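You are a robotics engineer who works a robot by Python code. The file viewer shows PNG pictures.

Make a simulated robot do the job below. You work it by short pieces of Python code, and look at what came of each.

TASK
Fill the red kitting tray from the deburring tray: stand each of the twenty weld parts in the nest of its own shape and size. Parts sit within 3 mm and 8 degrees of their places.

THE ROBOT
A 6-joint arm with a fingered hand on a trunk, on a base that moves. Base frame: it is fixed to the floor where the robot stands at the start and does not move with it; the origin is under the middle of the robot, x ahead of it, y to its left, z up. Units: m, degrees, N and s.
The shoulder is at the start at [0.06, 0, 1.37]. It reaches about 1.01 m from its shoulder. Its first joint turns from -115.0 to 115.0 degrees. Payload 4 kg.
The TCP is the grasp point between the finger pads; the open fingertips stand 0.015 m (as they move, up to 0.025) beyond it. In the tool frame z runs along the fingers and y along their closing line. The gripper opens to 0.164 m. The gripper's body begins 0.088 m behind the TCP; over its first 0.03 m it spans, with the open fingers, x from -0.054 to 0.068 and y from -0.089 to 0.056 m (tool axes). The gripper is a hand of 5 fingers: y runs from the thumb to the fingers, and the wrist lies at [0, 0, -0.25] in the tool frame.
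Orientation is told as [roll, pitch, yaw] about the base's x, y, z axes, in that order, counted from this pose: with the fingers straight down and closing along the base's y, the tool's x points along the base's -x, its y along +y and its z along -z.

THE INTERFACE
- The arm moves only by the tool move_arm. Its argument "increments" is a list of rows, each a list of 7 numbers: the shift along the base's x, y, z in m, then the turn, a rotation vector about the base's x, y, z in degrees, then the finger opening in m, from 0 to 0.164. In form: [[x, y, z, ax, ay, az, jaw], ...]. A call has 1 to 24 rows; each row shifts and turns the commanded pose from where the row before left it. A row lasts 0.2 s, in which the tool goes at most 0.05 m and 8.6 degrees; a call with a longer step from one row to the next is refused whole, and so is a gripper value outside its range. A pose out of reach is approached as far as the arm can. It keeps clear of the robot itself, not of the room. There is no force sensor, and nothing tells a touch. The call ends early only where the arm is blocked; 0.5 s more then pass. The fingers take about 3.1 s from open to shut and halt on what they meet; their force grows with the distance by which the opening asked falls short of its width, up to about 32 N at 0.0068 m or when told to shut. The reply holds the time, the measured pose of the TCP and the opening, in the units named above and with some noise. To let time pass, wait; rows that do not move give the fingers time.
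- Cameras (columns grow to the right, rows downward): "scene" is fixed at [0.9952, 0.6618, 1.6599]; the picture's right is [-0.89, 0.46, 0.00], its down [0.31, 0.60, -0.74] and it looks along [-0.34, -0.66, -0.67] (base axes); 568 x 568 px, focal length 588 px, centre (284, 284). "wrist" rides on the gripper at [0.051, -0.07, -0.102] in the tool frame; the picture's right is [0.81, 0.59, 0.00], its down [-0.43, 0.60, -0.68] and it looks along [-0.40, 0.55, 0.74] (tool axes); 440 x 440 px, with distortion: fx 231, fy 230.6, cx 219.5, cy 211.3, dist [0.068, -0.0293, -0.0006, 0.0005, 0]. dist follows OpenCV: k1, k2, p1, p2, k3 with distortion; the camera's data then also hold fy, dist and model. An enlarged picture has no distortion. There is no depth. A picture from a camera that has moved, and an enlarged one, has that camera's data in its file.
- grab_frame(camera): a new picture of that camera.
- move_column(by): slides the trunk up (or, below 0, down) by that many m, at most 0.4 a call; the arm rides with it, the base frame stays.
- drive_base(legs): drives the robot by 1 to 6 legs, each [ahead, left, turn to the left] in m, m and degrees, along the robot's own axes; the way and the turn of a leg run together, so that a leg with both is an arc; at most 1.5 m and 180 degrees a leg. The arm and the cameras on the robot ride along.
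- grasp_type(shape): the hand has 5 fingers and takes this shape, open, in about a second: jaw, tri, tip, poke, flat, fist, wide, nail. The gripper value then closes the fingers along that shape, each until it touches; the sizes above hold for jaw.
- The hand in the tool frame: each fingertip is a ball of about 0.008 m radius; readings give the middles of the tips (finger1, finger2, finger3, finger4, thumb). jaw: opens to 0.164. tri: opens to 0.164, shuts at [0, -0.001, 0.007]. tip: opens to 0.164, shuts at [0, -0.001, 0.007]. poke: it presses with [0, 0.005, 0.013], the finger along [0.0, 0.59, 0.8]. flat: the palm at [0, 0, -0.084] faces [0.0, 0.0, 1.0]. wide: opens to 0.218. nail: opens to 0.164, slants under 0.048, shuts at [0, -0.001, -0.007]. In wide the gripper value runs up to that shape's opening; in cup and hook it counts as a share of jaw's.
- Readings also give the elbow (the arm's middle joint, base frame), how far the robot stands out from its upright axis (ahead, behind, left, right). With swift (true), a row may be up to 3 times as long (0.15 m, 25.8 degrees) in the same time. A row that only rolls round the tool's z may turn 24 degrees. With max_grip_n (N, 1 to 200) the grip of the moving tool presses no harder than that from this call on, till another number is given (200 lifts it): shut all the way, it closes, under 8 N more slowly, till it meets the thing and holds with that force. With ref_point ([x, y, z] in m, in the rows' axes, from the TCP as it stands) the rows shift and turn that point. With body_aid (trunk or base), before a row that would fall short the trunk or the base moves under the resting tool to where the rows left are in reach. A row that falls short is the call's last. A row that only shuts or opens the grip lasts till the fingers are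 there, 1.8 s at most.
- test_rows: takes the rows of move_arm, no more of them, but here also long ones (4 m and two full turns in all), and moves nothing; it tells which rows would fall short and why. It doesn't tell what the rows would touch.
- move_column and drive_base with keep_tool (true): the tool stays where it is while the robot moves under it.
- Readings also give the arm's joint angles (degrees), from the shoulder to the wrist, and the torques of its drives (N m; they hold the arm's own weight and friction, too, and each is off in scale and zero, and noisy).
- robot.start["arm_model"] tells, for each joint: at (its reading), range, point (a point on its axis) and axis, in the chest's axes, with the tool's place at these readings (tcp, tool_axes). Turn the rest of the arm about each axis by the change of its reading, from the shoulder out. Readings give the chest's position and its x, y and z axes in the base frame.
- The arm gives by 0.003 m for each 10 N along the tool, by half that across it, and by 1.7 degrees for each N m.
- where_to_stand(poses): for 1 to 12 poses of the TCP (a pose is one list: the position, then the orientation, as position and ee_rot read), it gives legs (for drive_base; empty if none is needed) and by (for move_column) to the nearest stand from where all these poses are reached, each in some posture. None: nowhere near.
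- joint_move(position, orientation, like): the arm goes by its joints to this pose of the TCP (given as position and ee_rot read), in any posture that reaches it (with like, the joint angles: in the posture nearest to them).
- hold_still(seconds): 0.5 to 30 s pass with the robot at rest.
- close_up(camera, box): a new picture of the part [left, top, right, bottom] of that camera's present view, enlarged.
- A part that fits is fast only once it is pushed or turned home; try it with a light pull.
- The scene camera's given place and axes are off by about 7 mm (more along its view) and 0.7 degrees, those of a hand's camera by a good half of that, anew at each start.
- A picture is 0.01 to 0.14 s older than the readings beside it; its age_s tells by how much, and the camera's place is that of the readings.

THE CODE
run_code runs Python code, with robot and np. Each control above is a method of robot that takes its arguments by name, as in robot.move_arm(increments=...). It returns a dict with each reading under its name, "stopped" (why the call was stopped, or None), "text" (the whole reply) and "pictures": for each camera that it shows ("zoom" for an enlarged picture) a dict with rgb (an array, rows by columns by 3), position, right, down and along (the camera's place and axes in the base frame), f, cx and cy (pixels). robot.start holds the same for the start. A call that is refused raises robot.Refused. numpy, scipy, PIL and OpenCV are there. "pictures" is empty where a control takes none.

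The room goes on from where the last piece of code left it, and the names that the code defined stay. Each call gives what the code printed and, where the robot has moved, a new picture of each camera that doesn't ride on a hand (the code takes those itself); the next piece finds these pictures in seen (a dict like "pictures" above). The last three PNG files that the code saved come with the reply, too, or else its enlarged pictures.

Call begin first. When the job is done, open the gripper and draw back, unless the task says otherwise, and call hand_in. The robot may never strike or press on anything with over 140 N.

Request:
begin()

```text
The code runs in /workdir/runs/start0.
time_s: 0.0
position: [0.4177, -0.271, 1.2764]
ee_rot: [-0.1, 0.0, -0.1]
width: 0.1641
shape: jaw
fingertips: [[0.0849, -0.0283, 0.0064], [0.0528, 0.0735, 0.0068], [-0.0526, 0.0734, 0.0068], [-0.085, -0.0283, 0.0063], [-0.0003, -0.0902, 0.0071]]
joint angles: [37.3, 8.0, 0.0, 114.9, 0.0, 57.1, -127.2]
joint torques: [-0.19, -15.36, -1.69, -10.37, -0.09, 0.06, -0.06]
elbow: [0.1313, -0.0553, 1.7141]
trunk travel left (down, up): [-0.898, 0.092]
robot x, y, heading: [-0.0012, 0.0013, -0.0]
stands out: [0.514, 0.308, 0.308, 0.37]
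chest position: [0.001, -0.0002, 1.3694]
chest axes: [[1.0, 0.0, -0.0008], [0.0, 1.0, 0.0], [0.0008, 0.0, 1.0]]
at 0 s; pictures: scene
```

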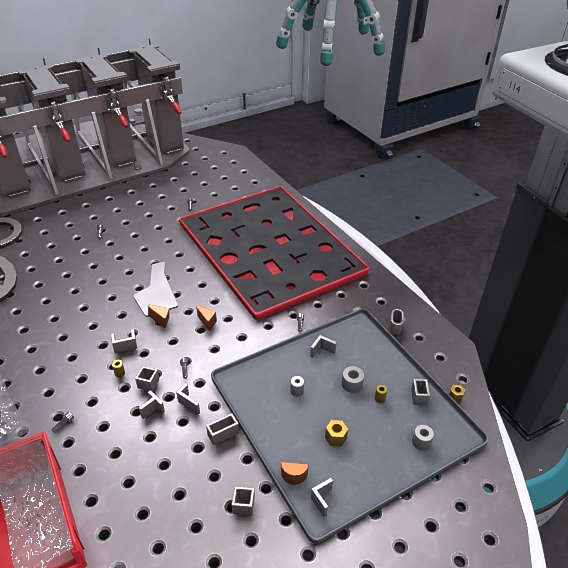

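```python
import json, time
from PIL import Image
print({k:(v if k!='pictures' else None) for k,v in robot.start.items() if k!='text'})
p=robot.start['pictures']['scene']
print({k:v for k,v in p.items() if k!='rgb'})
def save(pic,name,scale=1):
    im=Image.fromarray(np.asarray(pic['rgb']).astype(np.uint8))
    if scale!=1: im=im.resize((int(im.width*scale),int(im.height*scale)),Image.LANCZOS)
    im.save(name)
r=robot.close_up(camera='scene',box=[170,150,380,360]); z1=r['pictures']['zoom']; save(z1,'z1.png')
print(z1['rgb'].shape,{k:v for k,v in z1.items() if k!='rgb'})
r=robot.close_up(camera='scene',box=[90,290,290,490]); z2=r['pictures']['zoom']; save(z2,'z2.png')
r=robot.close_up(camera='scene',box=[260,295,490,525]); z3=r['pictures']['zoom']; save(z3,'z3.png')
```

```text
{'stopped': None, 'time_s': 0.0, 'position': [0.4177, -0.271, 1.2764], 'ee_rot': [-0.1, 0.0, -0.1], 'width': 0.1641, 'shape': 'jaw', 'fingertips': [[0.0849, -0.0283, 0.0064], [0.0528, 0.0735, 0.0068], [-0.0526, 0.0734, 0.0068], [-0.085, -0.0283, 0.0063], [-0.0003, -0.0902, 0.0071]], 'joint angles': [37.3, 8.0, 0.0, 114.9, 0.0, 57.1, -127.2], 'joint torques': [-0.19, -15.36, -1.69, -10.37, -0.09, 0.06, -0.06], 'elbow': [0.1313, -0.0553, 1.7141], 'trunk travel left (down, up)': [-0.898, 0.092], 'robot x, y, heading': [-0.0012, 0.0013, -0.0], 'stands out': [0.514, 0.308, 0.308, 0.37], 'chest position': [0.001, -0.0002, 1.3694], 'chest axes': [[1.0, 0.0, -0.0008], [0.0, 1.0, 0.0], [0.0008, 0.0, 1.0]], 'pictures': None, 'arm_model': {'at': [37.25, 7.97, 0.0, 114.88, -0.01, 57.15, -127.25], 'range': [[-112.0, 112.0], [-18.0, 155.0], [0.0, 0.0], [2.0, 147.0], [-164.0, 164.0], [-81.0, 81.0], [-172.0, 172.0]], 'point': [[0.059, 0.0, -0.0996], [0.0589, 0.0, 0.0004], [0.0705, -0.0089, 0.1052], [0.1283, -0.053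, 0.3444], [0.2317, -0.1315, 0.307], [0.4156, -0.2713, 0.1581], [0.4157, -0.2713, 0.0881]], 'axis': [[0.0008, 0.0, -1.0], [0.6053, 0.796, 0.0005], [0.0, 0.0, 0.0], [0.6053, 0.796, 0.0005], [0.6691, -0.5085, -0.5419], [0.6053, 0.796, 0.0004], [0.0007, -0.0001, -1.0]], 'slides': [False, False, False, False, False, False, False], 'tcp': [0.4158, -0.2713, -0.0919], 'tool_axes': [[-1.0, 0.0, -0.0007], [0.0, 1.0, -0.0001], [0.0007, -0.0001, -1.0]]}}
{'position': array([0.9952, 0.6618, 1.6599]), 'right': array([-0.8885,  0.4589,  0.    ]), 'down': array([ 0.3085,  0.5972, -0.7404]), 'along': array([-0.3398, -0.6578, -0.6722]), 'f': 588.5, 'cx': 284.0, 'cy': 284.0, 'age_s': 0.124}
(568, 568, 3) {'position': array([0.9952, 0.6618, 1.6599]), 'right': array([-0.8885,  0.4589,  0.    ]), 'down': array([ 0.3085,  0.5972, -0.7404]), 'along': array([-0.3398, -0.6578, -0.6722]), 'f': 1591.8, 'cx': 308.3, 'cy': 362.4, 'age_s': 0.124}
at 0 s; pictures: z1.png, z2.png, z3.png
```

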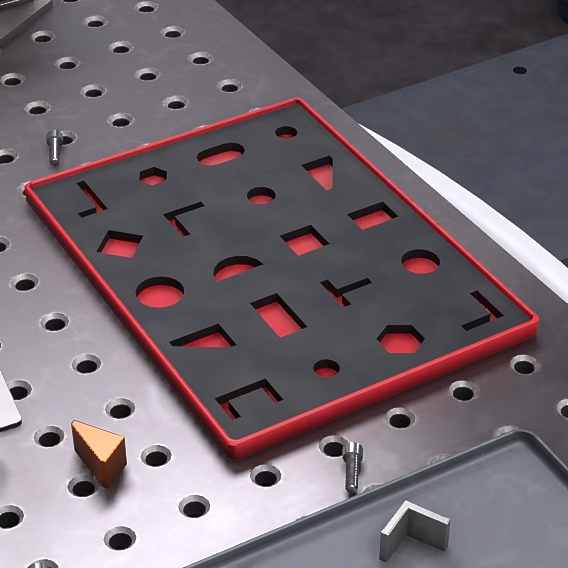

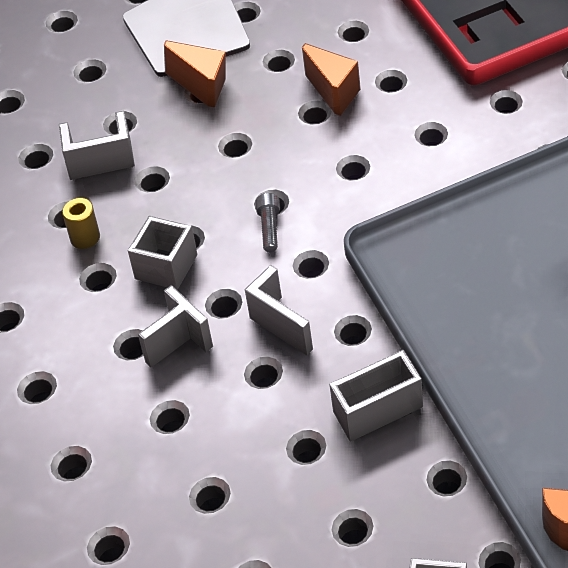

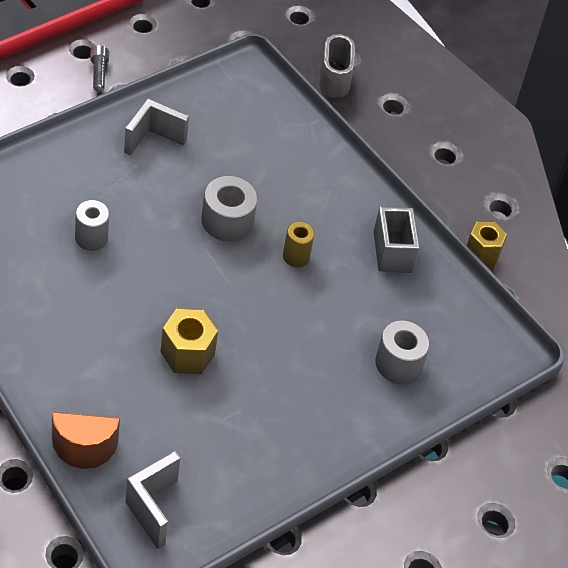

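```python
r=robot.grab_frame(camera='wrist'); w=r['pictures']['wrist']; save(w,'w.png',2)
print({k:v for k,v in w.items() if k!='rgb'})
print(r['text'])
save(robot.grab_frame(camera='scene')['pictures']['scene'],'s.png',2)
```

```text
{'position': array([ 0.3666, -0.3422,  1.3786]), 'right': array([-0.8086,  0.5884, -0.0009]), 'down': array([0.4328, 0.5958, 0.6766]), 'along': array([ 0.3986,  0.5468, -0.7363]), 'f': 231.0, 'cx': 219.5, 'cy': 211.3, 'fy': 230.6, 'dist': array([ 0.068 , -0.0293, -0.0006,  0.0005,  0.    ]), 'model': 'radial', 'age_s': 0.111}
taken
at 0 s; pictures: w.png, s.png
```

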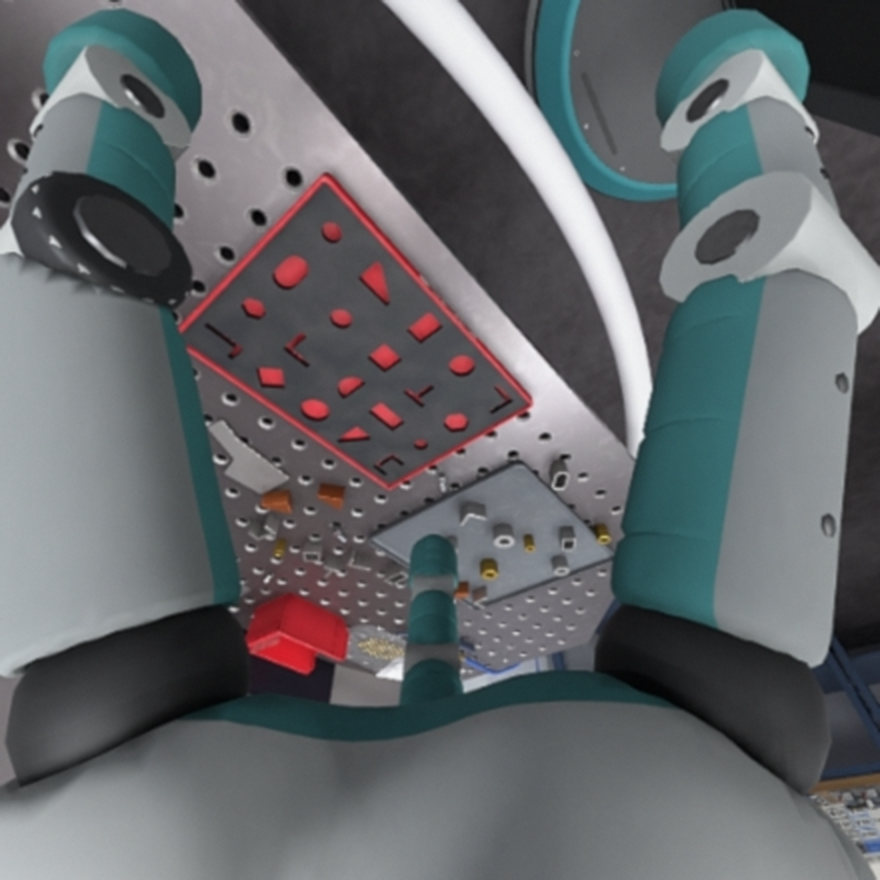

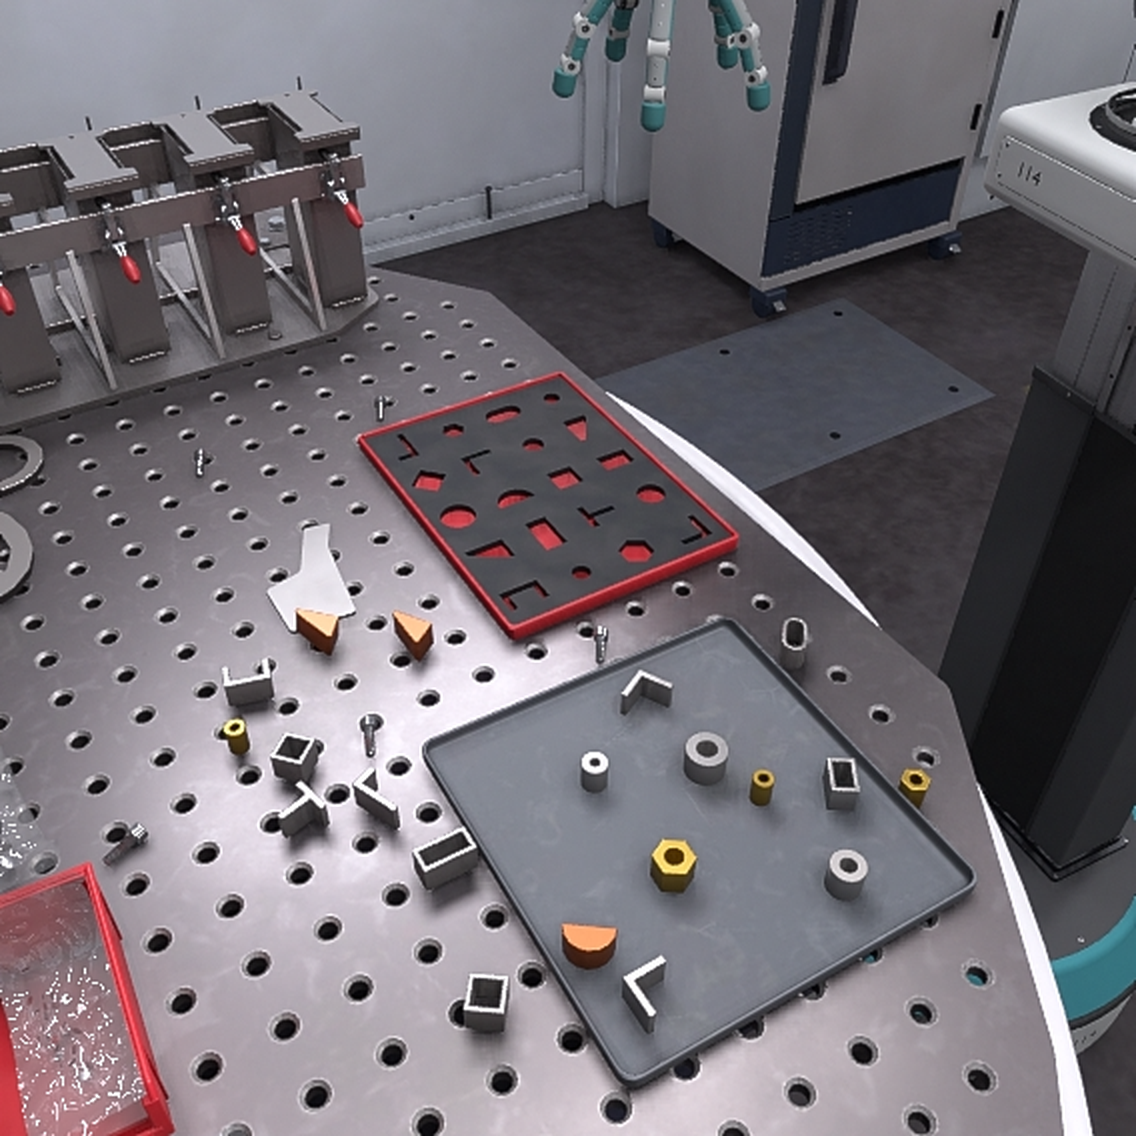

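```python
import cv2, pickle
from scipy.spatial.transform import Rotation as Rot
from scipy.optimize import least_squares
R0=np.array([[-1,0,0],[0,1,0],[0,0,-1.]])
def Rtool(e): return Rot.from_euler('xyz',e,degrees=True).as_matrix()@R0
def camR(p):
    M=np.stack([p['right'],p['down'],p['along']],1).astype(float)
    u,s,vt=np.linalg.svd(M); return u@vt
def Kof(p): return np.array([[p['f'],0,p['cx']],[0,p.get('fy',p['f']),p['cy']],[0,0,1.]])
def ray(p,uv):
    uv=np.array(uv,float).reshape(-1,1,2)
    d=p.get('dist',None)
    n=cv2.undistortPointsIter(uv,Kof(p),np.array(d if d is not None else np.zeros(5),float),None,None,(3,50,1e-10)).reshape(-1,2)
    v=np.c_[n,np.ones(len(n))]@camR(p).T
    return v/np.linalg.norm(v,axis=1,keepdims=True)
def proj(p,X):
    X=np.array(X,float).reshape(-1,3)
    c=(X-p['position'])@camR(p)
    x=c[:,0]/c[:,2]; y=c[:,1]/c[:,2]
    d=p.get('dist',None)
    if d is not None:
        k1,k2,p1,p2,k3=d; r2=x*x+y*y; f=1+k1*r2+k2*r2**2+k3*r2**3
        x,y=x*f+2*p1*x*y+p2*(r2+2*x*x), y*f+p1*(r2+2*y*y)+2*p2*x*y
    return np.c_[p['f']*x+p['cx'],p.get('fy',p['f'])*y+p['cy']]
def onz(p,uv,z):
    v=ray(p,uv); t=(z-p['position'][2])/v[:,2]
    return p['position']+v*t[:,None]
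def tri(obs):
    A=np.zeros((3,3));b=np.zeros(3)
    for p,uv in obs:
        v=ray(p,uv)[0]; M=np.eye(3)-np.outer(v,v); A+=M; b+=M@p['position']
    X=np.linalg.solve(A,b)
    return X,[np.round(proj(p,X)[0]-uv,1) for p,uv in obs]
S0=robot.start['pictures']['scene']
for a,b in [((280.5,187),(164,87.5)),((258,316),(195,244)),((369,268),(266,201)),((361,309),(260,230.5)),((212,375),(185,269))]:
    print(tri([(S0,np.array(a)),(w,np.array(b))]))
```

```text
(array([ 0.50482683, -0.30553098,  0.95916013]), [array([-0.3, -0.1]), array([ 0.4, -0. ])])
(array([0.71897866, 0.0282111 , 0.96245291]), [array([-1.3, -0.3]), array([ 0.8, -0.1])])
(array([0.48432908, 0.00803012, 0.95898171]), [array([-0.8,  0.1]), array([0.6, 0. ])])
(array([0.55029375, 0.09032254, 0.95637677]), [array([ 1.3, -0.1]), array([-0.8, -0. ])])
(array([0.83122409, 0.10767768, 0.95812288]), [array([0.3, 0.1]), array([-0.2,  0. ])])
at 0 s; pictures: none, as the robot has not moved
```

```python
def st(r):
    return {k:r[k] for k in ['time_s','position','ee_rot','width','stopped','fingertips','joint angles']}
for shp in ['tri','tip','nail']:
    r=robot.grasp_type(shape=shp); print(shp,r['width'],r['fingertips'])
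    for j in [0.07,0.04,0.02,0.0]:
        r=robot.move_arm(increments=[[0,0,0,0,0,0,j]]*2); print('  ',j,r['time_s'],r['width'],r['fingertips'])
        if j==0.04:
            save(robot.grab_frame(camera='wrist')['pictures']['wrist'],f'w_{shp}.png',2)
print(r['text']); print(r['pictures'].keys())
```

```text
tri 0.1641 [[0.1117, -0.0363, -0.0101], [0.0528, 0.0735, 0.0068], [-0.0526, 0.0734, 0.0068], [-0.1123, -0.0353, -0.0102], [-0.0003, -0.0902, 0.0071]]
   0.07 4.1 0.0692 [[0.1117, -0.0363, -0.0101], [0.0253, 0.0348, 0.0075], [-0.0255, 0.035, 0.007], [-0.1123, -0.0353, -0.0102], [0.0, -0.0434, 0.0071]]
   0.04 5.8 0.0423 [[0.1131, -0.0373, -0.0111], [0.0154, 0.0219, 0.0057], [-0.0166, 0.0221, 0.0061], [-0.1128, -0.0376, -0.0112], [-0.0007, -0.0284, 0.0056]]
   0.02 7.2 0.0202 [[0.1089, -0.0343, -0.007], [0.0079, 0.0091, 0.0033], [-0.008, 0.0095, 0.0028], [-0.1096, -0.0346, -0.0067], [-0.0001, -0.0103, 0.0021]]
   0.0 8.8 0.0002 [[0.1044, -0.0338, -0.004], [0.0064, 0.005, 0.0075], [-0.0058, 0.0044, 0.0082], [-0.1049, -0.0348, -0.004], [-0.0003, -0.0028, 0.0042]]
tip 0.1544 [[0.1132, -0.0372, -0.0106], [0.0496, 0.0697, 0.0089], [-0.0505, 0.0699, 0.0088], [-0.113, -0.0367, -0.0113], [-0.0006, -0.0852, 0.0074]]
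   0.07 12.6 0.0686 [[0.1108, -0.0357, -0.0094], [0.0246, 0.0332, 0.0071], [-0.0255, 0.0333, 0.0072], [-0.1112, -0.0353, -0.0097], [-0.0003, -0.0436, 0.0065]]
   0.04 14.1 0.04 [[0.1131, -0.037, -0.0111], [0.0168, 0.0216, 0.0059], [-0.0156, 0.0217, 0.0058], [-0.1112, -0.0353, -0.0097], [-0.0002, -0.0285, 0.0077]]
   0.02 15.8 0.0206 [[0.1131, -0.037, -0.0111], [0.0103, 0.0143, 0.006], [-0.0102, 0.0146, 0.0062], [-0.1097, -0.035, -0.0076], [0.0007, -0.0187, 0.0064]]
   0.0 17.4 0.0002 [[0.1062, -0.0334, -0.0048], [0.0053, 0.0038, 0.0105], [-0.0068, 0.0033, 0.0103], [-0.1041, -0.0344, -0.0024], [0.0002, -0.0041, 0.0053]]
nail 0.1547 [[0.1097, -0.0364, -0.0078], [0.0503, 0.0688, 0.0087], [-0.0501, 0.0685, 0.009], [-0.1118, -0.0368, -0.0101], [-0.0001, -0.0859, 0.0086]]
   0.07 21.1 0.0701 [[0.1126, -0.0355, -0.0102], [0.0252, 0.0336, 0.0057], [-0.0249, 0.034, 0.0063], [-0.1129, -0.0375, -0.0114], [-0.0001, -0.0426, 0.0053]]
   0.04 23.1 0.0403 [[0.1126, -0.0355, -0.0102], [0.0174, 0.0229, -0.0075], [-0.0171, 0.023, -0.0081], [-0.1112, -0.0373, -0.0116], [-0.001, -0.0277, -0.0077]]
   0.02 24.6 0.0199 [[0.1134, -0.0373, -0.0107], [0.0106, 0.0143, -0.0082], [-0.0107, 0.0134, -0.0084], [-0.109, -0.0358, -0.0057], [0.0007, -0.0178, -0.0081]]
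   0.0 26.1 0.0003 [[0.1055, -0.0354, -0.005], [0.0064, 0.0037, -0.006], [-0.0058, 0.0048, -0.0064], [-0.1064, -0.0337, -0.0051], [0.0003, -0.0042, -0.0079]]
time_s: 26.1
position: [0.4166, -0.2722, 1.2775]
ee_rot: [-0.1, 0.1, -0.1]
width: 0.0003
shape: nail
fingertips: [[0.1055, -0.0354, -0.005], [0.0064, 0.0037, -0.006], [-0.0058, 0.0048, -0.0064], [-0.1064, -0.0337, -0.0051], [0.0003, -0.0042, -0.0079]]
joint angles: [37.3, 7.8, 0.0, 114.9, 0.0, 57.3, -127.3]
joint torques: [-0.1, -15.3, -1.57, -10.32, -0.1, 0.04, -0.04]
elbow: [0.1311, -0.0533, 1.7133]
joints allow a turn about the tool's z of: [300.0, -40.0]
trunk travel left (down, up): [-0.898, 0.092]
robot x, y, heading: [-0.0012, 0.0013, -0.0]
stands out: [0.536, 0.308, 0.308, 0.368]
chest position: [0.001, -0.0002, 1.3694]
chest axes: [[1.0, 0.0, -0.0008], [0.0, 1.0, 0.0], [0.0008, 0.0, 1.0]]
dict_keys([])
at 26 s; pictures: scene, w_tri.png, w_tip.png, w_nail.png
```

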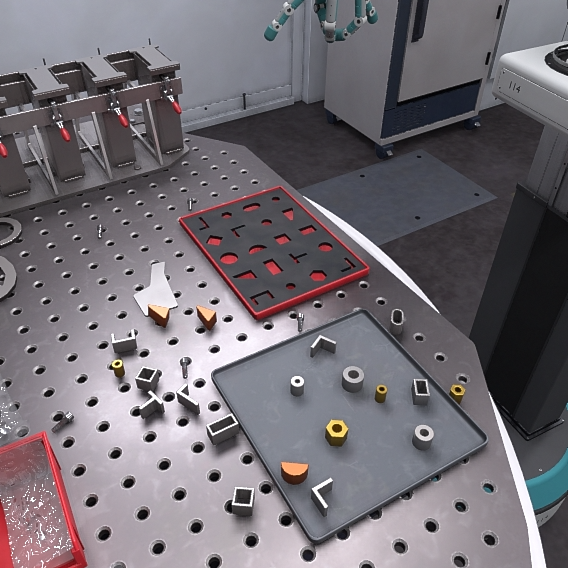

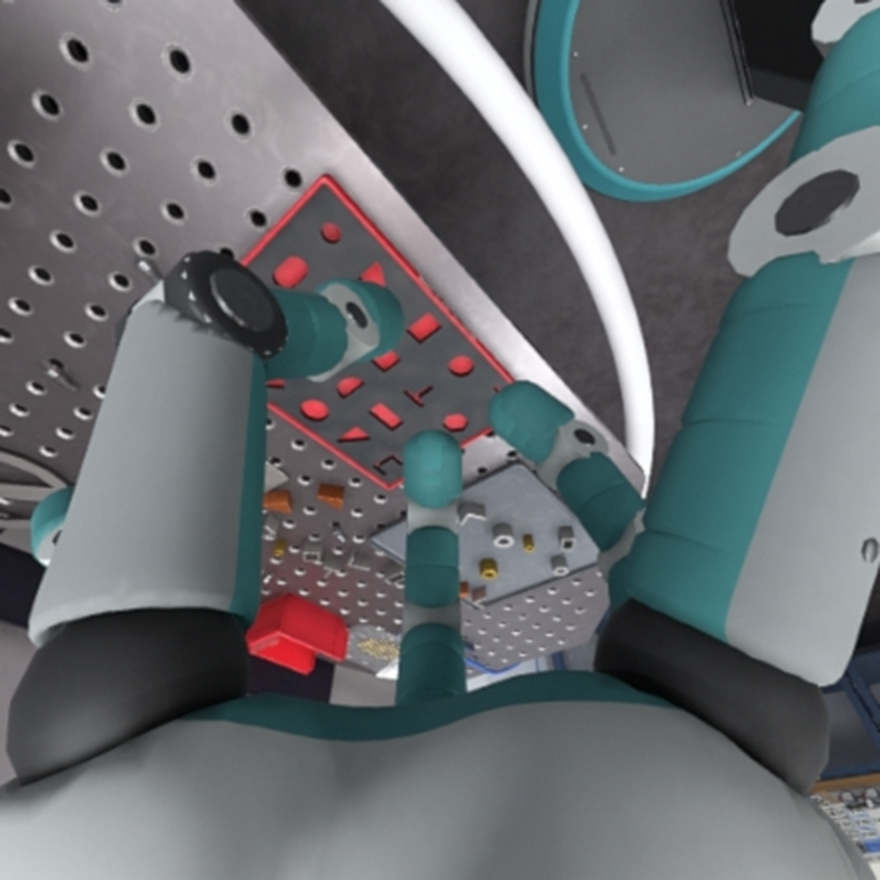

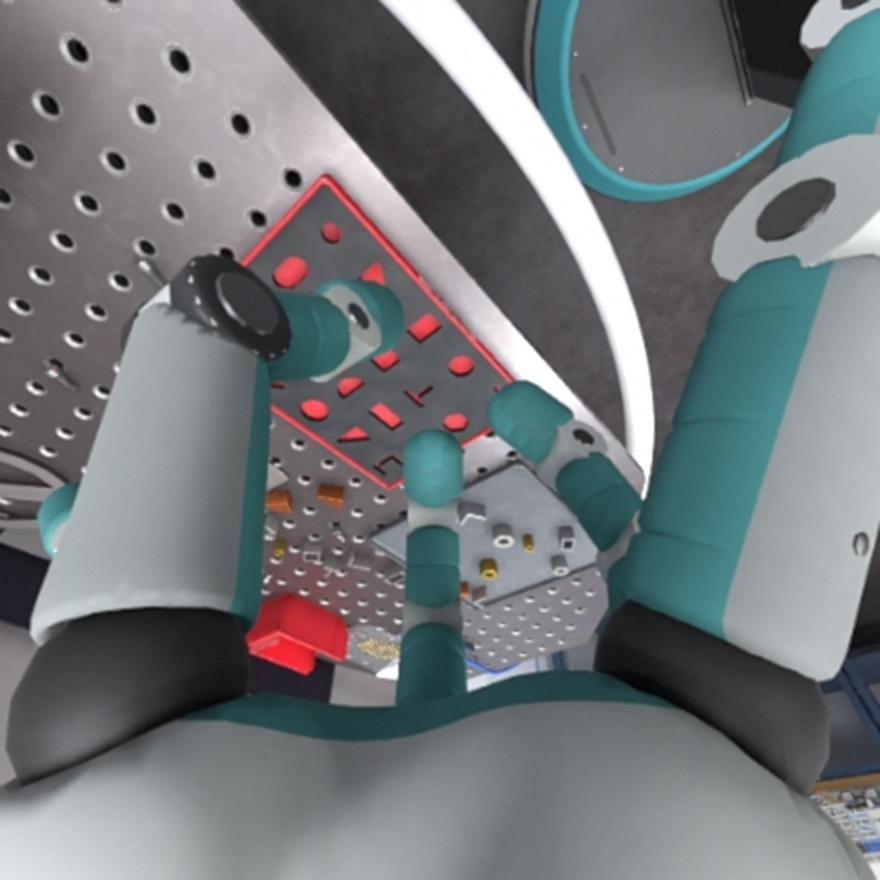

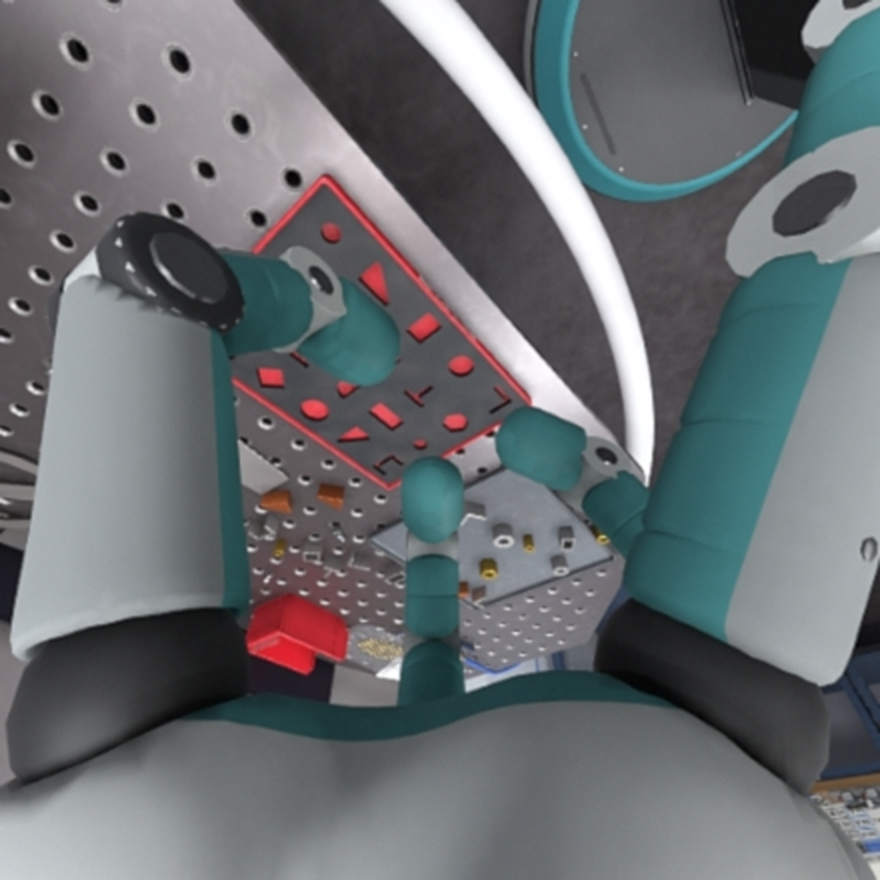

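```python
px={'triA':(316,620),'triB':(412,622),'chan':(247,675),'brassA':(234,727),'sqA':(294,748),'T':(303,803),'Luneq':(370,795),'rectBig':(444,848),'sqB':(487,990),
'halfround':(589,937),'L2':(640,985),'hexBig':(673,855),'tubeSmall':(594,762),'L1':(645,683),'tubeBig':(706,747),'brassB':(762,778),'rectSmall':(841,773),'tubeMed':(847,864),'oval':(794,632),'hexSmall':(915,779)}
for k,v in px.items(): print(k,np.round(onz(S0,np.array(v)/2,0.975)[0],3))
print('edge',np.round(onz(S0,np.array([(490,292),(605,392),(880,628),(950,688),(1000,900),(1060,1130)])/2,0.945),3))
print('grey',np.round(onz(S0,np.array([(722,618),(975,880),(632,1085),(424,748)])/2,0.957),3))
print(robot.where_to_stand(poses=[[0.95,0.05,0.97,0,0,0],[0.9,0.33,0.97,0,0,0],[0.52,-0.28,0.97,0,0,0],[0.48,0.33,0.97,0,0,0],[0.95,0.05,1.05,0,0,0]])['text'])
```

```text
triA [ 0.863 -0.047  0.975]
triB [ 0.794 -0.009  0.975]
chan [ 0.931 -0.013  0.975]
brassA [0.954 0.034 0.975]
sqA [0.92  0.075 0.975]
T [0.93  0.126 0.975]
Luneq [0.885 0.141 0.975]
rectBig [0.856 0.206 0.975]
sqB [0.872 0.315 0.975]
halfround [0.799 0.312 0.975]
L2 [0.786 0.355 0.975]
hexBig [0.719 0.283 0.975]
tubeSmall [0.729 0.188 0.975]
L1 [0.657 0.138 0.975]
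tubeBig [0.649 0.214 0.975]
brassB [0.628 0.257 0.975]
rectSmall [0.574 0.279 0.975]
tubeMed [0.618 0.344 0.975]
oval [0.521 0.145 0.975]
hexSmall [0.53  0.308 0.975]
edge [[ 0.489 -0.526  0.945]
 [ 0.468 -0.271  0.945]
 [ 0.432  0.153  0.945]
 [ 0.425  0.233  0.945]
 [ 0.525  0.401  0.945]
 [ 0.602  0.536  0.945]]
grey [[0.553 0.09  0.957]
 [0.538 0.386 0.957]
 [0.817 0.401 0.957]
 [0.831 0.105 0.957]]
legs: [[0.3, 0.075, 0.0]]
by: 0.0
at 26 s; pictures: scene
```

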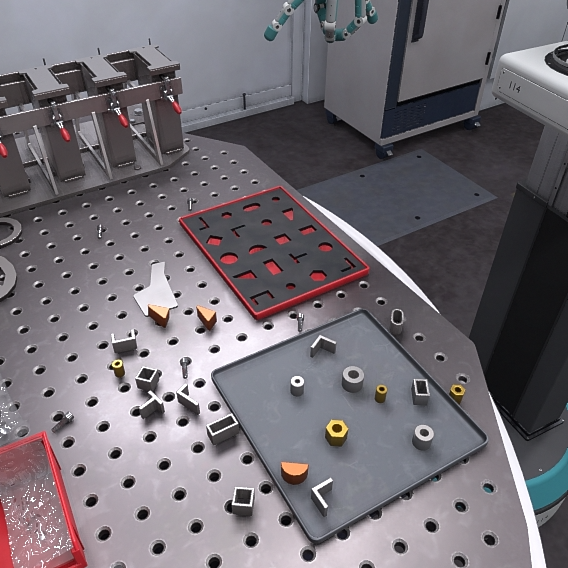

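```python
for z in [0,0.1,0.3,0.6]:
    a=onz(w,np.array([(408,0),(490,90),(560,190),(605,290),(635,400)])/2,z)
    b=onz(S0,np.array([(620,398),(720,470),(870,615),(990,830),(1040,980),(1075,1120)])/2,z)
    print(z,np.round(a[:,:2],2).tolist(),np.round(b[:,:2],2).tolist())
r=robot.grasp_type(shape='wide')
r=robot.move_arm(increments=[[0,0,0,0,0,0,0.218]]*3)
print(r['width'],r['fingertips'])
save(robot.grab_frame(camera='wrist')['pictures']['wrist'],'w_wide.png',2)
r=robot.grasp_type(shape='flat')
print(r['width'],r['fingertips'])
save(robot.grab_frame(camera='wrist')['pictures']['wrist'],'w_flat.png',2)
```

```text
0 [[0.44, -0.36], [0.38, -0.12], [0.34, 0.18], [0.35, 0.53], [0.44, 1.03]] [[-0.25, -1.46], [-0.31, -1.1], [-0.32, -0.56], [-0.17, -0.05], [-0.05, 0.19], [0.05, 0.37]]
0.1 [[0.43, -0.36], [0.38, -0.14], [0.34, 0.14], [0.35, 0.47], [0.43, 0.93]] [[-0.17, -1.34], [-0.23, -0.99], [-0.24, -0.49], [-0.1, -0.01], [0.01, 0.22], [0.11, 0.39]]
0.3 [[0.42, -0.36], [0.37, -0.17], [0.34, 0.06], [0.35, 0.34], [0.42, 0.73]] [[-0.02, -1.08], [-0.07, -0.78], [-0.08, -0.34], [0.04, 0.08], [0.14, 0.28], [0.22, 0.42]]
0.6 [[0.41, -0.35], [0.37, -0.22], [0.35, -0.05], [0.36, 0.15], [0.41, 0.43]] [[0.2, -0.7], [0.16, -0.46], [0.16, -0.12], [0.25, 0.21], [0.33, 0.36], [0.39, 0.47]]
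0.2177 [[0.112, -0.0357, -0.0107], [0.0698, 0.0965, -0.0119], [-0.0689, 0.096, -0.0113], [-0.1114, -0.0359, -0.0109], [0.0005, -0.117, -0.0122]]
0.0 [[0.0304, -0.0057, 0.0166], [0.0181, 0.0263, 0.017], [-0.0168, 0.0281, 0.0165], [-0.0327, -0.0041, 0.016], [-0.0005, 0.0186, -0.0042]]
at 29 s; pictures: scene, w_wide.png, w_flat.png
```

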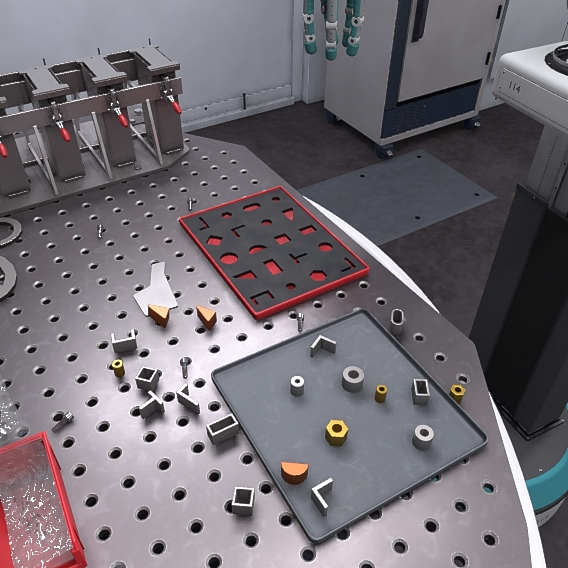

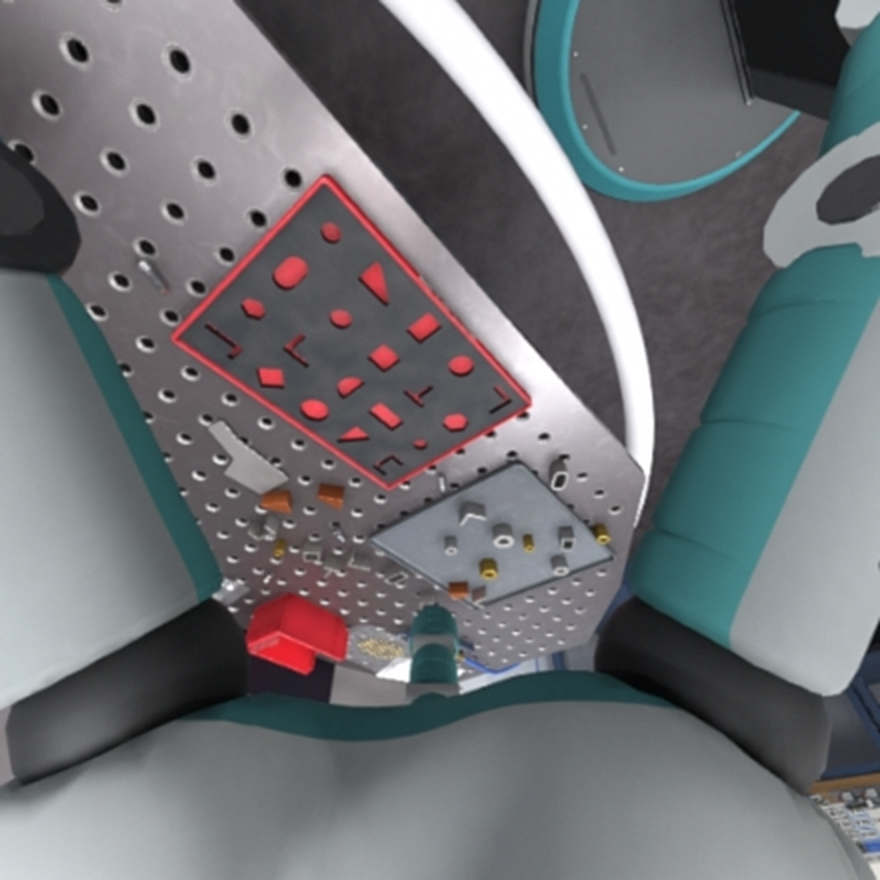

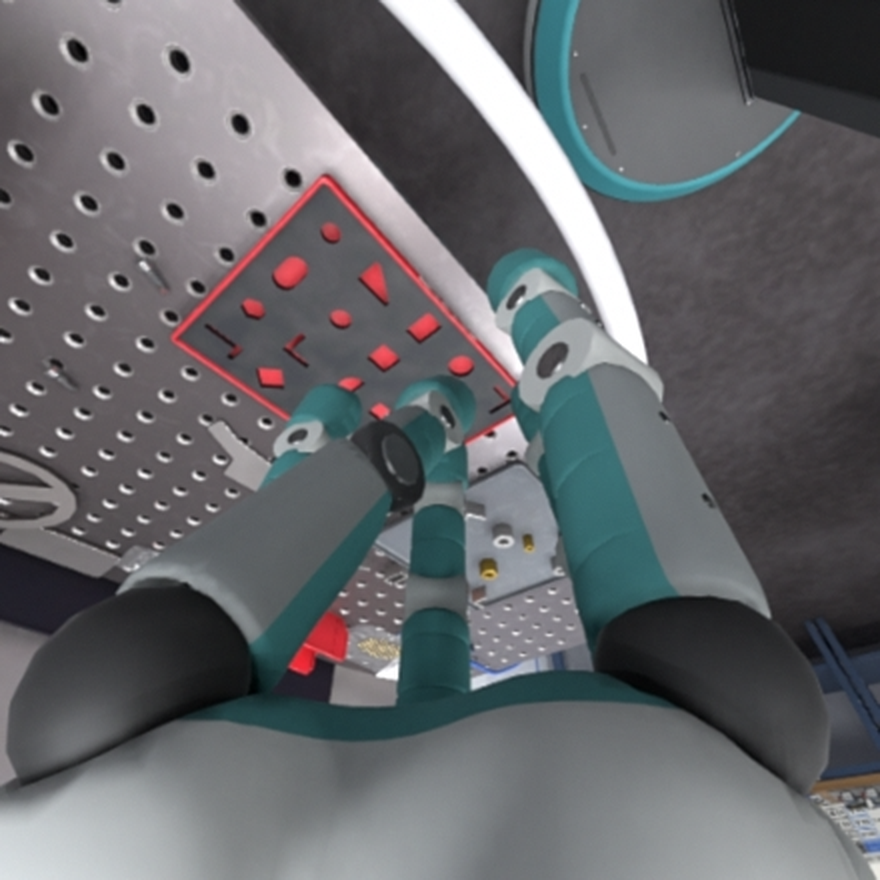

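```python
for z in [0.75,0.8,0.85,0.9]:
    a=onz(w,np.array([(408,0),(490,90),(560,190),(605,290),(635,400)])/2,z)
    b=onz(S0,np.array([(620,398),(720,470),(870,615),(990,830),(1040,980),(1075,1120)])/2,z)
    print(z,np.round(a[:,:2],2).tolist(),np.round(b[:,:2],2).tolist())
LAST=robot.grasp_type(shape='wide')
JAW=0.218
def rows_to(dp,dr,jaw,step=0.04,rstep=7.5,nmin=1):
    dp=np.array(dp,float);dr=np.array(dr,float)
    n=int(max(nmin,np.ceil(np.linalg.norm(dp)/step),np.ceil(np.linalg.norm(dr)/rstep)))
    return [list(dp/n)+list(dr/n)+[jaw] for _ in range(n)]
def run(rows,**kw):
    global LAST
    for i in range(0,len(rows),24):
        LAST=robot.move_arm(increments=[[float(x) for x in r] for r in rows[i:i+24]],**kw)
        if LAST['stopped']:
            print('STOPPED',LAST['stopped']); break
    return LAST
def goto(p,e,jaw=None,**kw):
    global JAW
    if jaw is not None: JAW=jaw
    dp=np.array(p)-np.array(LAST['position'])
    dr=Rot.from_matrix(Rtool(e)@Rtool(LAST['ee_rot']).T).as_rotvec(degrees=True)
    return run(rows_to(dp,dr,JAW,**kw))
r=goto([0.22,-0.42,1.25],[0,0,-50]); print(st(r))
w1=robot.grab_frame(camera='wrist')['pictures']['wrist']; save(w1,'w.png',2)
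```

```text
0.75 [[0.4, -0.35], [0.37, -0.24], [0.35, -0.11], [0.36, 0.05], [0.4, 0.28]] [[0.31, -0.5], [0.28, -0.3], [0.28, -0.01], [0.35, 0.27], [0.42, 0.4], [0.48, 0.5]]
0.8 [[0.4, -0.35], [0.37, -0.25], [0.35, -0.12], [0.36, 0.02], [0.4, 0.23]] [[0.35, -0.44], [0.32, -0.25], [0.31, 0.03], [0.39, 0.29], [0.45, 0.42], [0.51, 0.51]]
0.85 [[0.39, -0.35], [0.37, -0.26], [0.36, -0.14], [0.36, -0.01], [0.39, 0.18]] [[0.39, -0.38], [0.36, -0.2], [0.35, 0.07], [0.42, 0.31], [0.48, 0.43], [0.54, 0.52]]
0.9 [[0.39, -0.35], [0.37, -0.27], [0.36, -0.16], [0.36, -0.04], [0.39, 0.13]] [[0.43, -0.31], [0.4, -0.15], [0.39, 0.1], [0.46, 0.33], [0.52, 0.45], [0.56, 0.53]]
{'time_s': 32.4, 'position': [0.2188, -0.4199, 1.2513], 'ee_rot': [0.1, -0.2, -49.8], 'width': 0.2177, 'stopped': None, 'fingertips': [[0.113, -0.0375, -0.0109], [0.07, 0.0948, -0.0111], [-0.069, 0.0937, -0.0102], [-0.1134, -0.0358, -0.0108], [-0.0001, -0.1171, -0.0131]], 'joint angles': [69.5, 9.9, 0.0, 116.5, 0.2, 53.4, -109.8]}
at 32 s; pictures: scene, w.png
```

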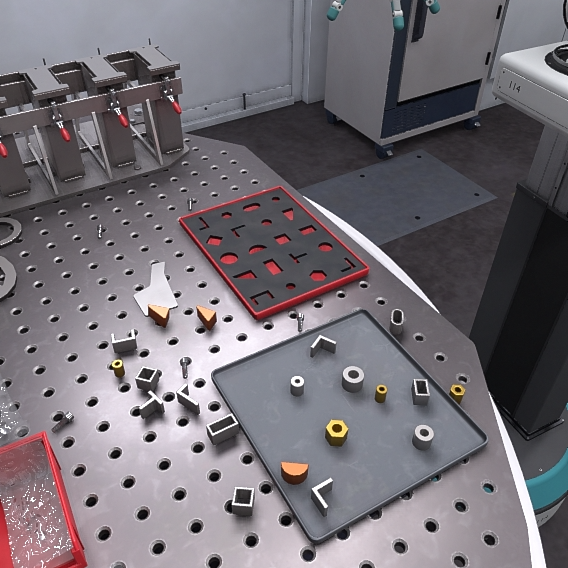

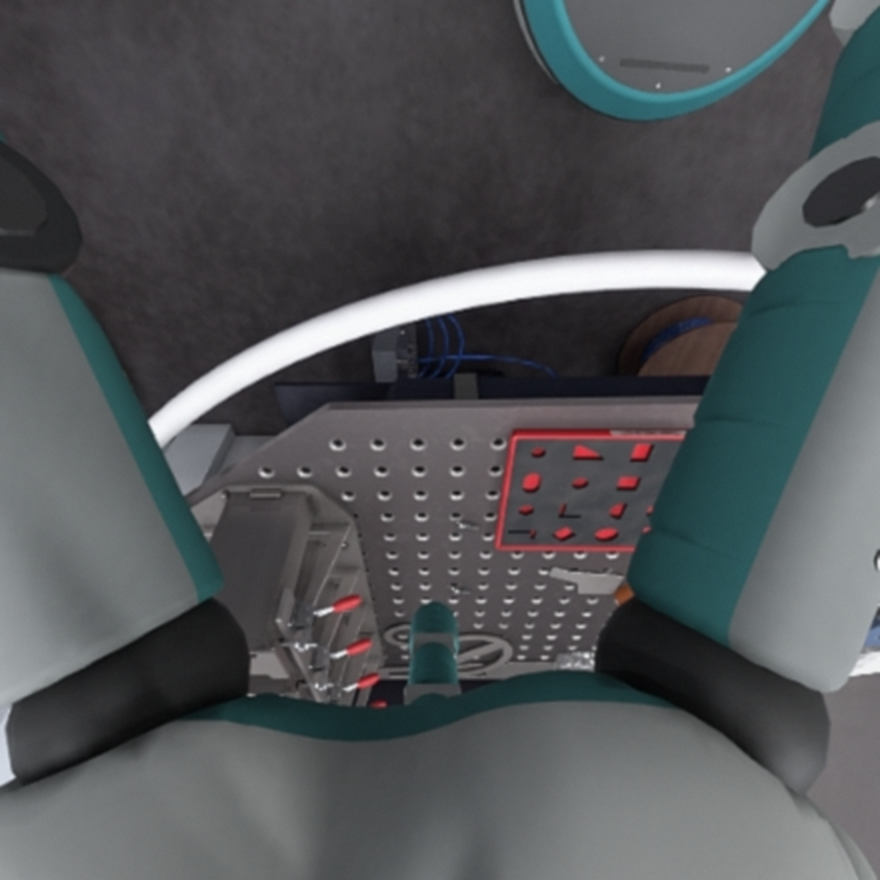

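```python
for z in [0,0.15,0.3]:
    print(z,'spool',np.round(onz(w1,np.array([(620,360),(650,315),(700,297)])/2,z),2).tolist(),'box',np.round(onz(w1,np.array([(375,340),(440,318)])/2,z),2).tolist())
    print('  base',np.round(onz(w,np.array([(535,60),(560,150),(650,200)])/2,z),2).tolist(),'col',np.round(onz(w,np.array([(750,100),(725,0)])/2,z),3).tolist())
print('rail',np.round(onz(w1,np.array([(400,290),(500,262),(650,250),(750,256)])/2,0.85),3).tolist())
for z in [0.2,0.25,0.3]: print('col scene',np.round(onz(S0,np.array([(1060,870),(985,825)])/2,z),3).tolist())
for x in [0.78,0.8,0.82,0.84]:
    d=np.array([x,0,0.97])-np.array(LAST['position'])
    print(x,robot.test_rows(increments=[[0.3,0.2,0,0,0,0,0.1],[d[0]-0.3,d[1]-0.2,d[2],0,0,0,0.1]])['text'])
```

```text
0 spool [[1.04, 0.27, 0.0], [0.86, 0.31, 0.0], [0.79, 0.43, 0.0]] box [[1.02, -0.59, 0.0], [0.91, -0.37, 0.0]]
  base [[0.26, -0.11, 0.0], [0.3, 0.09, 0.0], [0.15, 0.35, 0.0]] col [[-0.115, 0.267, 0.0], [-0.112, 0.043, 0.0]]
0.15 spool [[0.94, 0.19, 0.15], [0.78, 0.22, 0.15], [0.71, 0.34, 0.15]] box [[0.92, -0.57, 0.15], [0.83, -0.38, 0.15]]
  base [[0.27, -0.13, 0.15], [0.3, 0.04, 0.15], [0.17, 0.27, 0.15]] col [[-0.063, 0.201, 0.15], [-0.06, 0.001, 0.15]]
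0.3 spool [[0.84, 0.12, 0.3], [0.7, 0.14, 0.3], [0.64, 0.24, 0.3]] box [[0.82, -0.55, 0.3], [0.74, -0.38, 0.3]]
  base [[0.29, -0.16, 0.3], [0.31, -0.0, 0.3], [0.2, 0.2, 0.3]] col [[-0.01, 0.134, 0.3], [-0.008, -0.041, 0.3]]
rail [[0.39, -0.456, 0.85], [0.348, -0.345, 0.85], [0.325, -0.186, 0.85], [0.325, -0.077, 0.85]]
col scene [[-0.075, 0.132, 0.2], [-0.033, 0.023, 0.2]]
col scene [[-0.038, 0.15, 0.25], [0.002, 0.045, 0.25]]
col scene [[-0.002, 0.169, 0.3], [0.038, 0.067, 0.3]]
0.78 every row is in reach
fingertips at the last pose, as now bent (base frame): [[0.68, 0.063, 0.98], [0.809, 0.116, 0.98], [0.898, 0.009, 0.979], [0.826, -0.109, 0.98], [0.692, -0.074, 0.982]]
0.8 every row is in reach
fingertips at the last pose, as now bent (base frame): [[0.7, 0.063, 0.98], [0.829, 0.116, 0.98], [0.918, 0.009, 0.979], [0.846, -0.109, 0.98], [0.712, -0.074, 0.982]]
0.82 would fall short: row 2 (row 2: the arm is stretched; short by 0.018 m and 0.0 degrees; the last pose is in reach with the trunk moved by -0.1 m; with body_aid the robot looks for a place from which the rows are in reach)
fingertips at the last pose, as now bent (base frame): [[0.72, 0.063, 0.98], [0.849, 0.116, 0.98], [0.938, 0.009, 0.979], [0.866, -0.109, 0.98], [0.732, -0.074, 0.982]]
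0.84 would fall short: row 2 (row 2: the arm is stretched; short by 0.043 m and 0.0 degrees; no clear posture reaches the last pose from here; it does with the base 0.1 m ahead and 0.0 to the left; it does with the tool turned by [-3.0, -30.0, 0.0] degrees about the base axes; with body_aid the robot looks for a place from which the rows are in reach)
fingertips at the last pose, as now bent (base frame): [[0.74, 0.063, 0.98], [0.869, 0.116, 0.98], [0.958, 0.009, 0.979], [0.886, -0.109, 0.98], [0.752, -0.074, 0.982]]
at 32 s; pictures: scene
```

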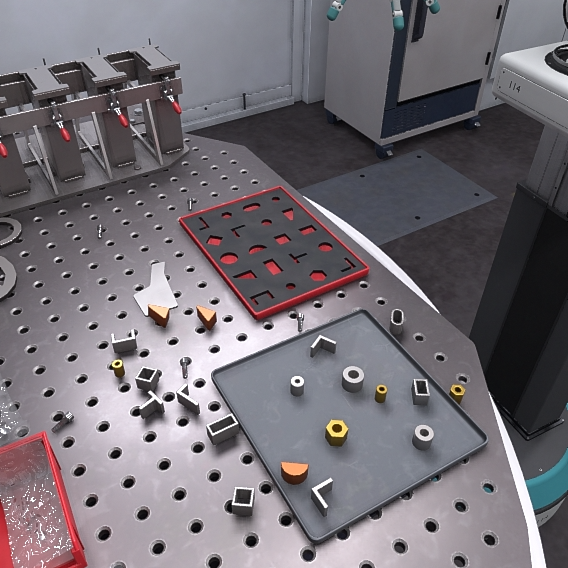

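```python
r=goto([0.35,-0.25,1.25],[0,0,0])
LAST=robot.drive_base(legs=[[0.2,0.04,0]]); print(LAST['text'])
w1=robot.grab_frame(camera='wrist')['pictures']['wrist']; save(w1,'w.png',2)
```

```text
time_s: 36.6
position: [0.5498, -0.2076, 1.2501]
ee_rot: [0.0, 0.4, 0.0]
width: 0.2177
shape: wide
fingertips: [[0.113, -0.0375, -0.0109], [0.07, 0.0948, -0.0111], [-0.069, 0.0937, -0.0102], [-0.1134, -0.0358, -0.0108], [-0.0001, -0.1171, -0.0131]]
joint angles: [40.7, 0.6, 0.0, 128.0, -0.1, 51.6, -130.3]
joint torques: [-0.01, -12.4, -1.66, -9.69, -0.11, 0.06, -0.06]
elbow: [0.289, 0.0119, 1.7217]
trunk travel left (down, up): [-0.898, 0.092]
robot x, y, heading: [0.2006, 0.0435, 0.1]
stands out: [0.476, 0.332, 0.308, 0.377]
chest position: [0.1993, 0.0398, 1.3699]
chest axes: [[1.0, 0.0035, -0.0009], [-0.0035, 1.0, -0.0002], [0.0009, 0.0002, 1.0]]
at 37 s; pictures: scene, w.png
```

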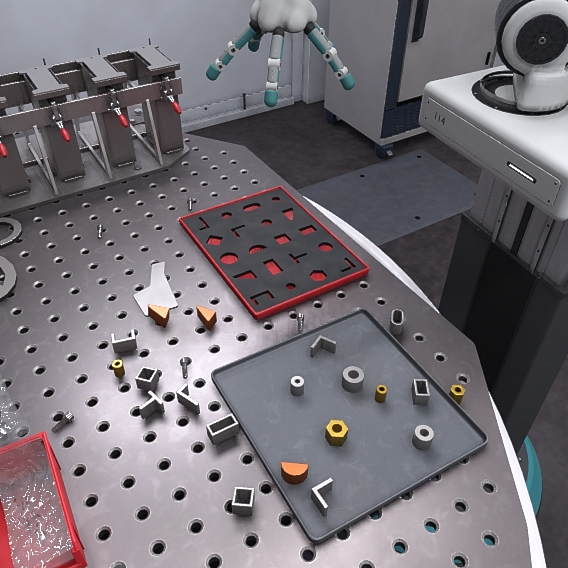

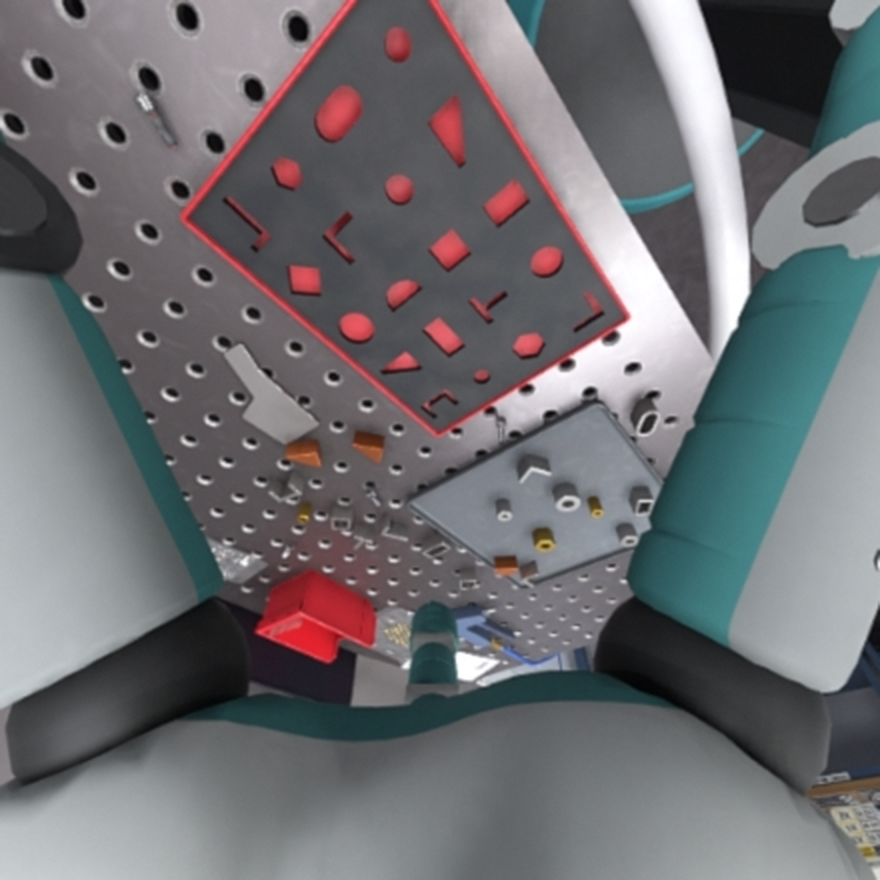

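```python
for i in range(4):
    r=robot.grab_frame(camera='wrist'); p=r['pictures']['wrist']; print(list(r.keys()),p['position'],p['along'])
for i in range(6):
    r=robot.hold_still(seconds=0.5); p=robot.grab_frame(camera='wrist')['pictures']['wrist']; print(r['position'],r['ee_rot'],r['joint angles'],p['position'],p['along'])
r=robot.close_up(camera='wrist',box=[90,0,320,230]); z=r['pictures']['zoom']; save(z,'z.png',2); print(z['rgb'].shape,{k:v for k,v in z.items() if k!='rgb'})
```

```text
['stopped', 'text', 'taken', 'pictures'] [ 0.4997 -0.2787  1.3523] [ 0.3948  0.5486 -0.737 ]
['stopped', 'text', 'taken', 'pictures'] [ 0.4997 -0.2787  1.3523] [ 0.3948  0.5486 -0.737 ]
['stopped', 'text', 'taken', 'pictures'] [ 0.4997 -0.2787  1.3523] [ 0.3948  0.5486 -0.737 ]
['stopped', 'text', 'taken', 'pictures'] [ 0.4997 -0.2787  1.3523] [ 0.3948  0.5486 -0.737 ]
[0.5484, -0.209, 1.2495] [0.0, 0.4, 0.0] [40.7, 0.6, 0.0, 128.0, -0.1, 51.6, -130.4] [ 0.4982 -0.2791  1.352 ] [ 0.3936  0.5484 -0.7378]
[0.5483, -0.209, 1.2496] [0.0, 0.4, 0.0] [40.7, 0.6, 0.0, 128.0, -0.1, 51.6, -130.4] [ 0.4981 -0.2792  1.3521] [ 0.3936  0.5484 -0.7378]
[0.5483, -0.209, 1.2495] [0.0, 0.4, 0.0] [40.7, 0.6, 0.0, 128.0, -0.1, 51.6, -130.4] [ 0.4981 -0.2792  1.3521] [ 0.3936  0.5484 -0.7378]
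[0.5483, -0.209, 1.2496] [0.0, 0.4, 0.0] [40.7, 0.6, 0.0, 128.0, -0.1, 51.6, -130.4] [ 0.4981 -0.2792  1.3521] [ 0.3936  0.5484 -0.7378]
[0.5483, -0.209, 1.2495] [0.0, 0.4, 0.0] [40.7, 0.6, 0.0, 128.0, -0.1, 51.6, -130.4] [ 0.4981 -0.2792  1.3521] [ 0.3936  0.5484 -0.7378]
[0.5483, -0.209, 1.2495] [0.0, 0.4, 0.0] [40.7, 0.6, 0.0, 128.0, -0.1, 51.6, -130.4] [ 0.4981 -0.2792  1.3521] [ 0.3936  0.5484 -0.7378]
(440, 440, 3) {'position': array([ 0.4981, -0.2792,  1.3521]), 'right': array([-0.8094,  0.5873,  0.0048]), 'down': array([0.4359, 0.5953, 0.675 ]), 'along': array([ 0.3936,  0.5484, -0.7378]), 'f': 448.5, 'cx': 247.1, 'cy': 399.9, 'age_s': 0.117}
at 40 s; pictures: scene, z.png
```

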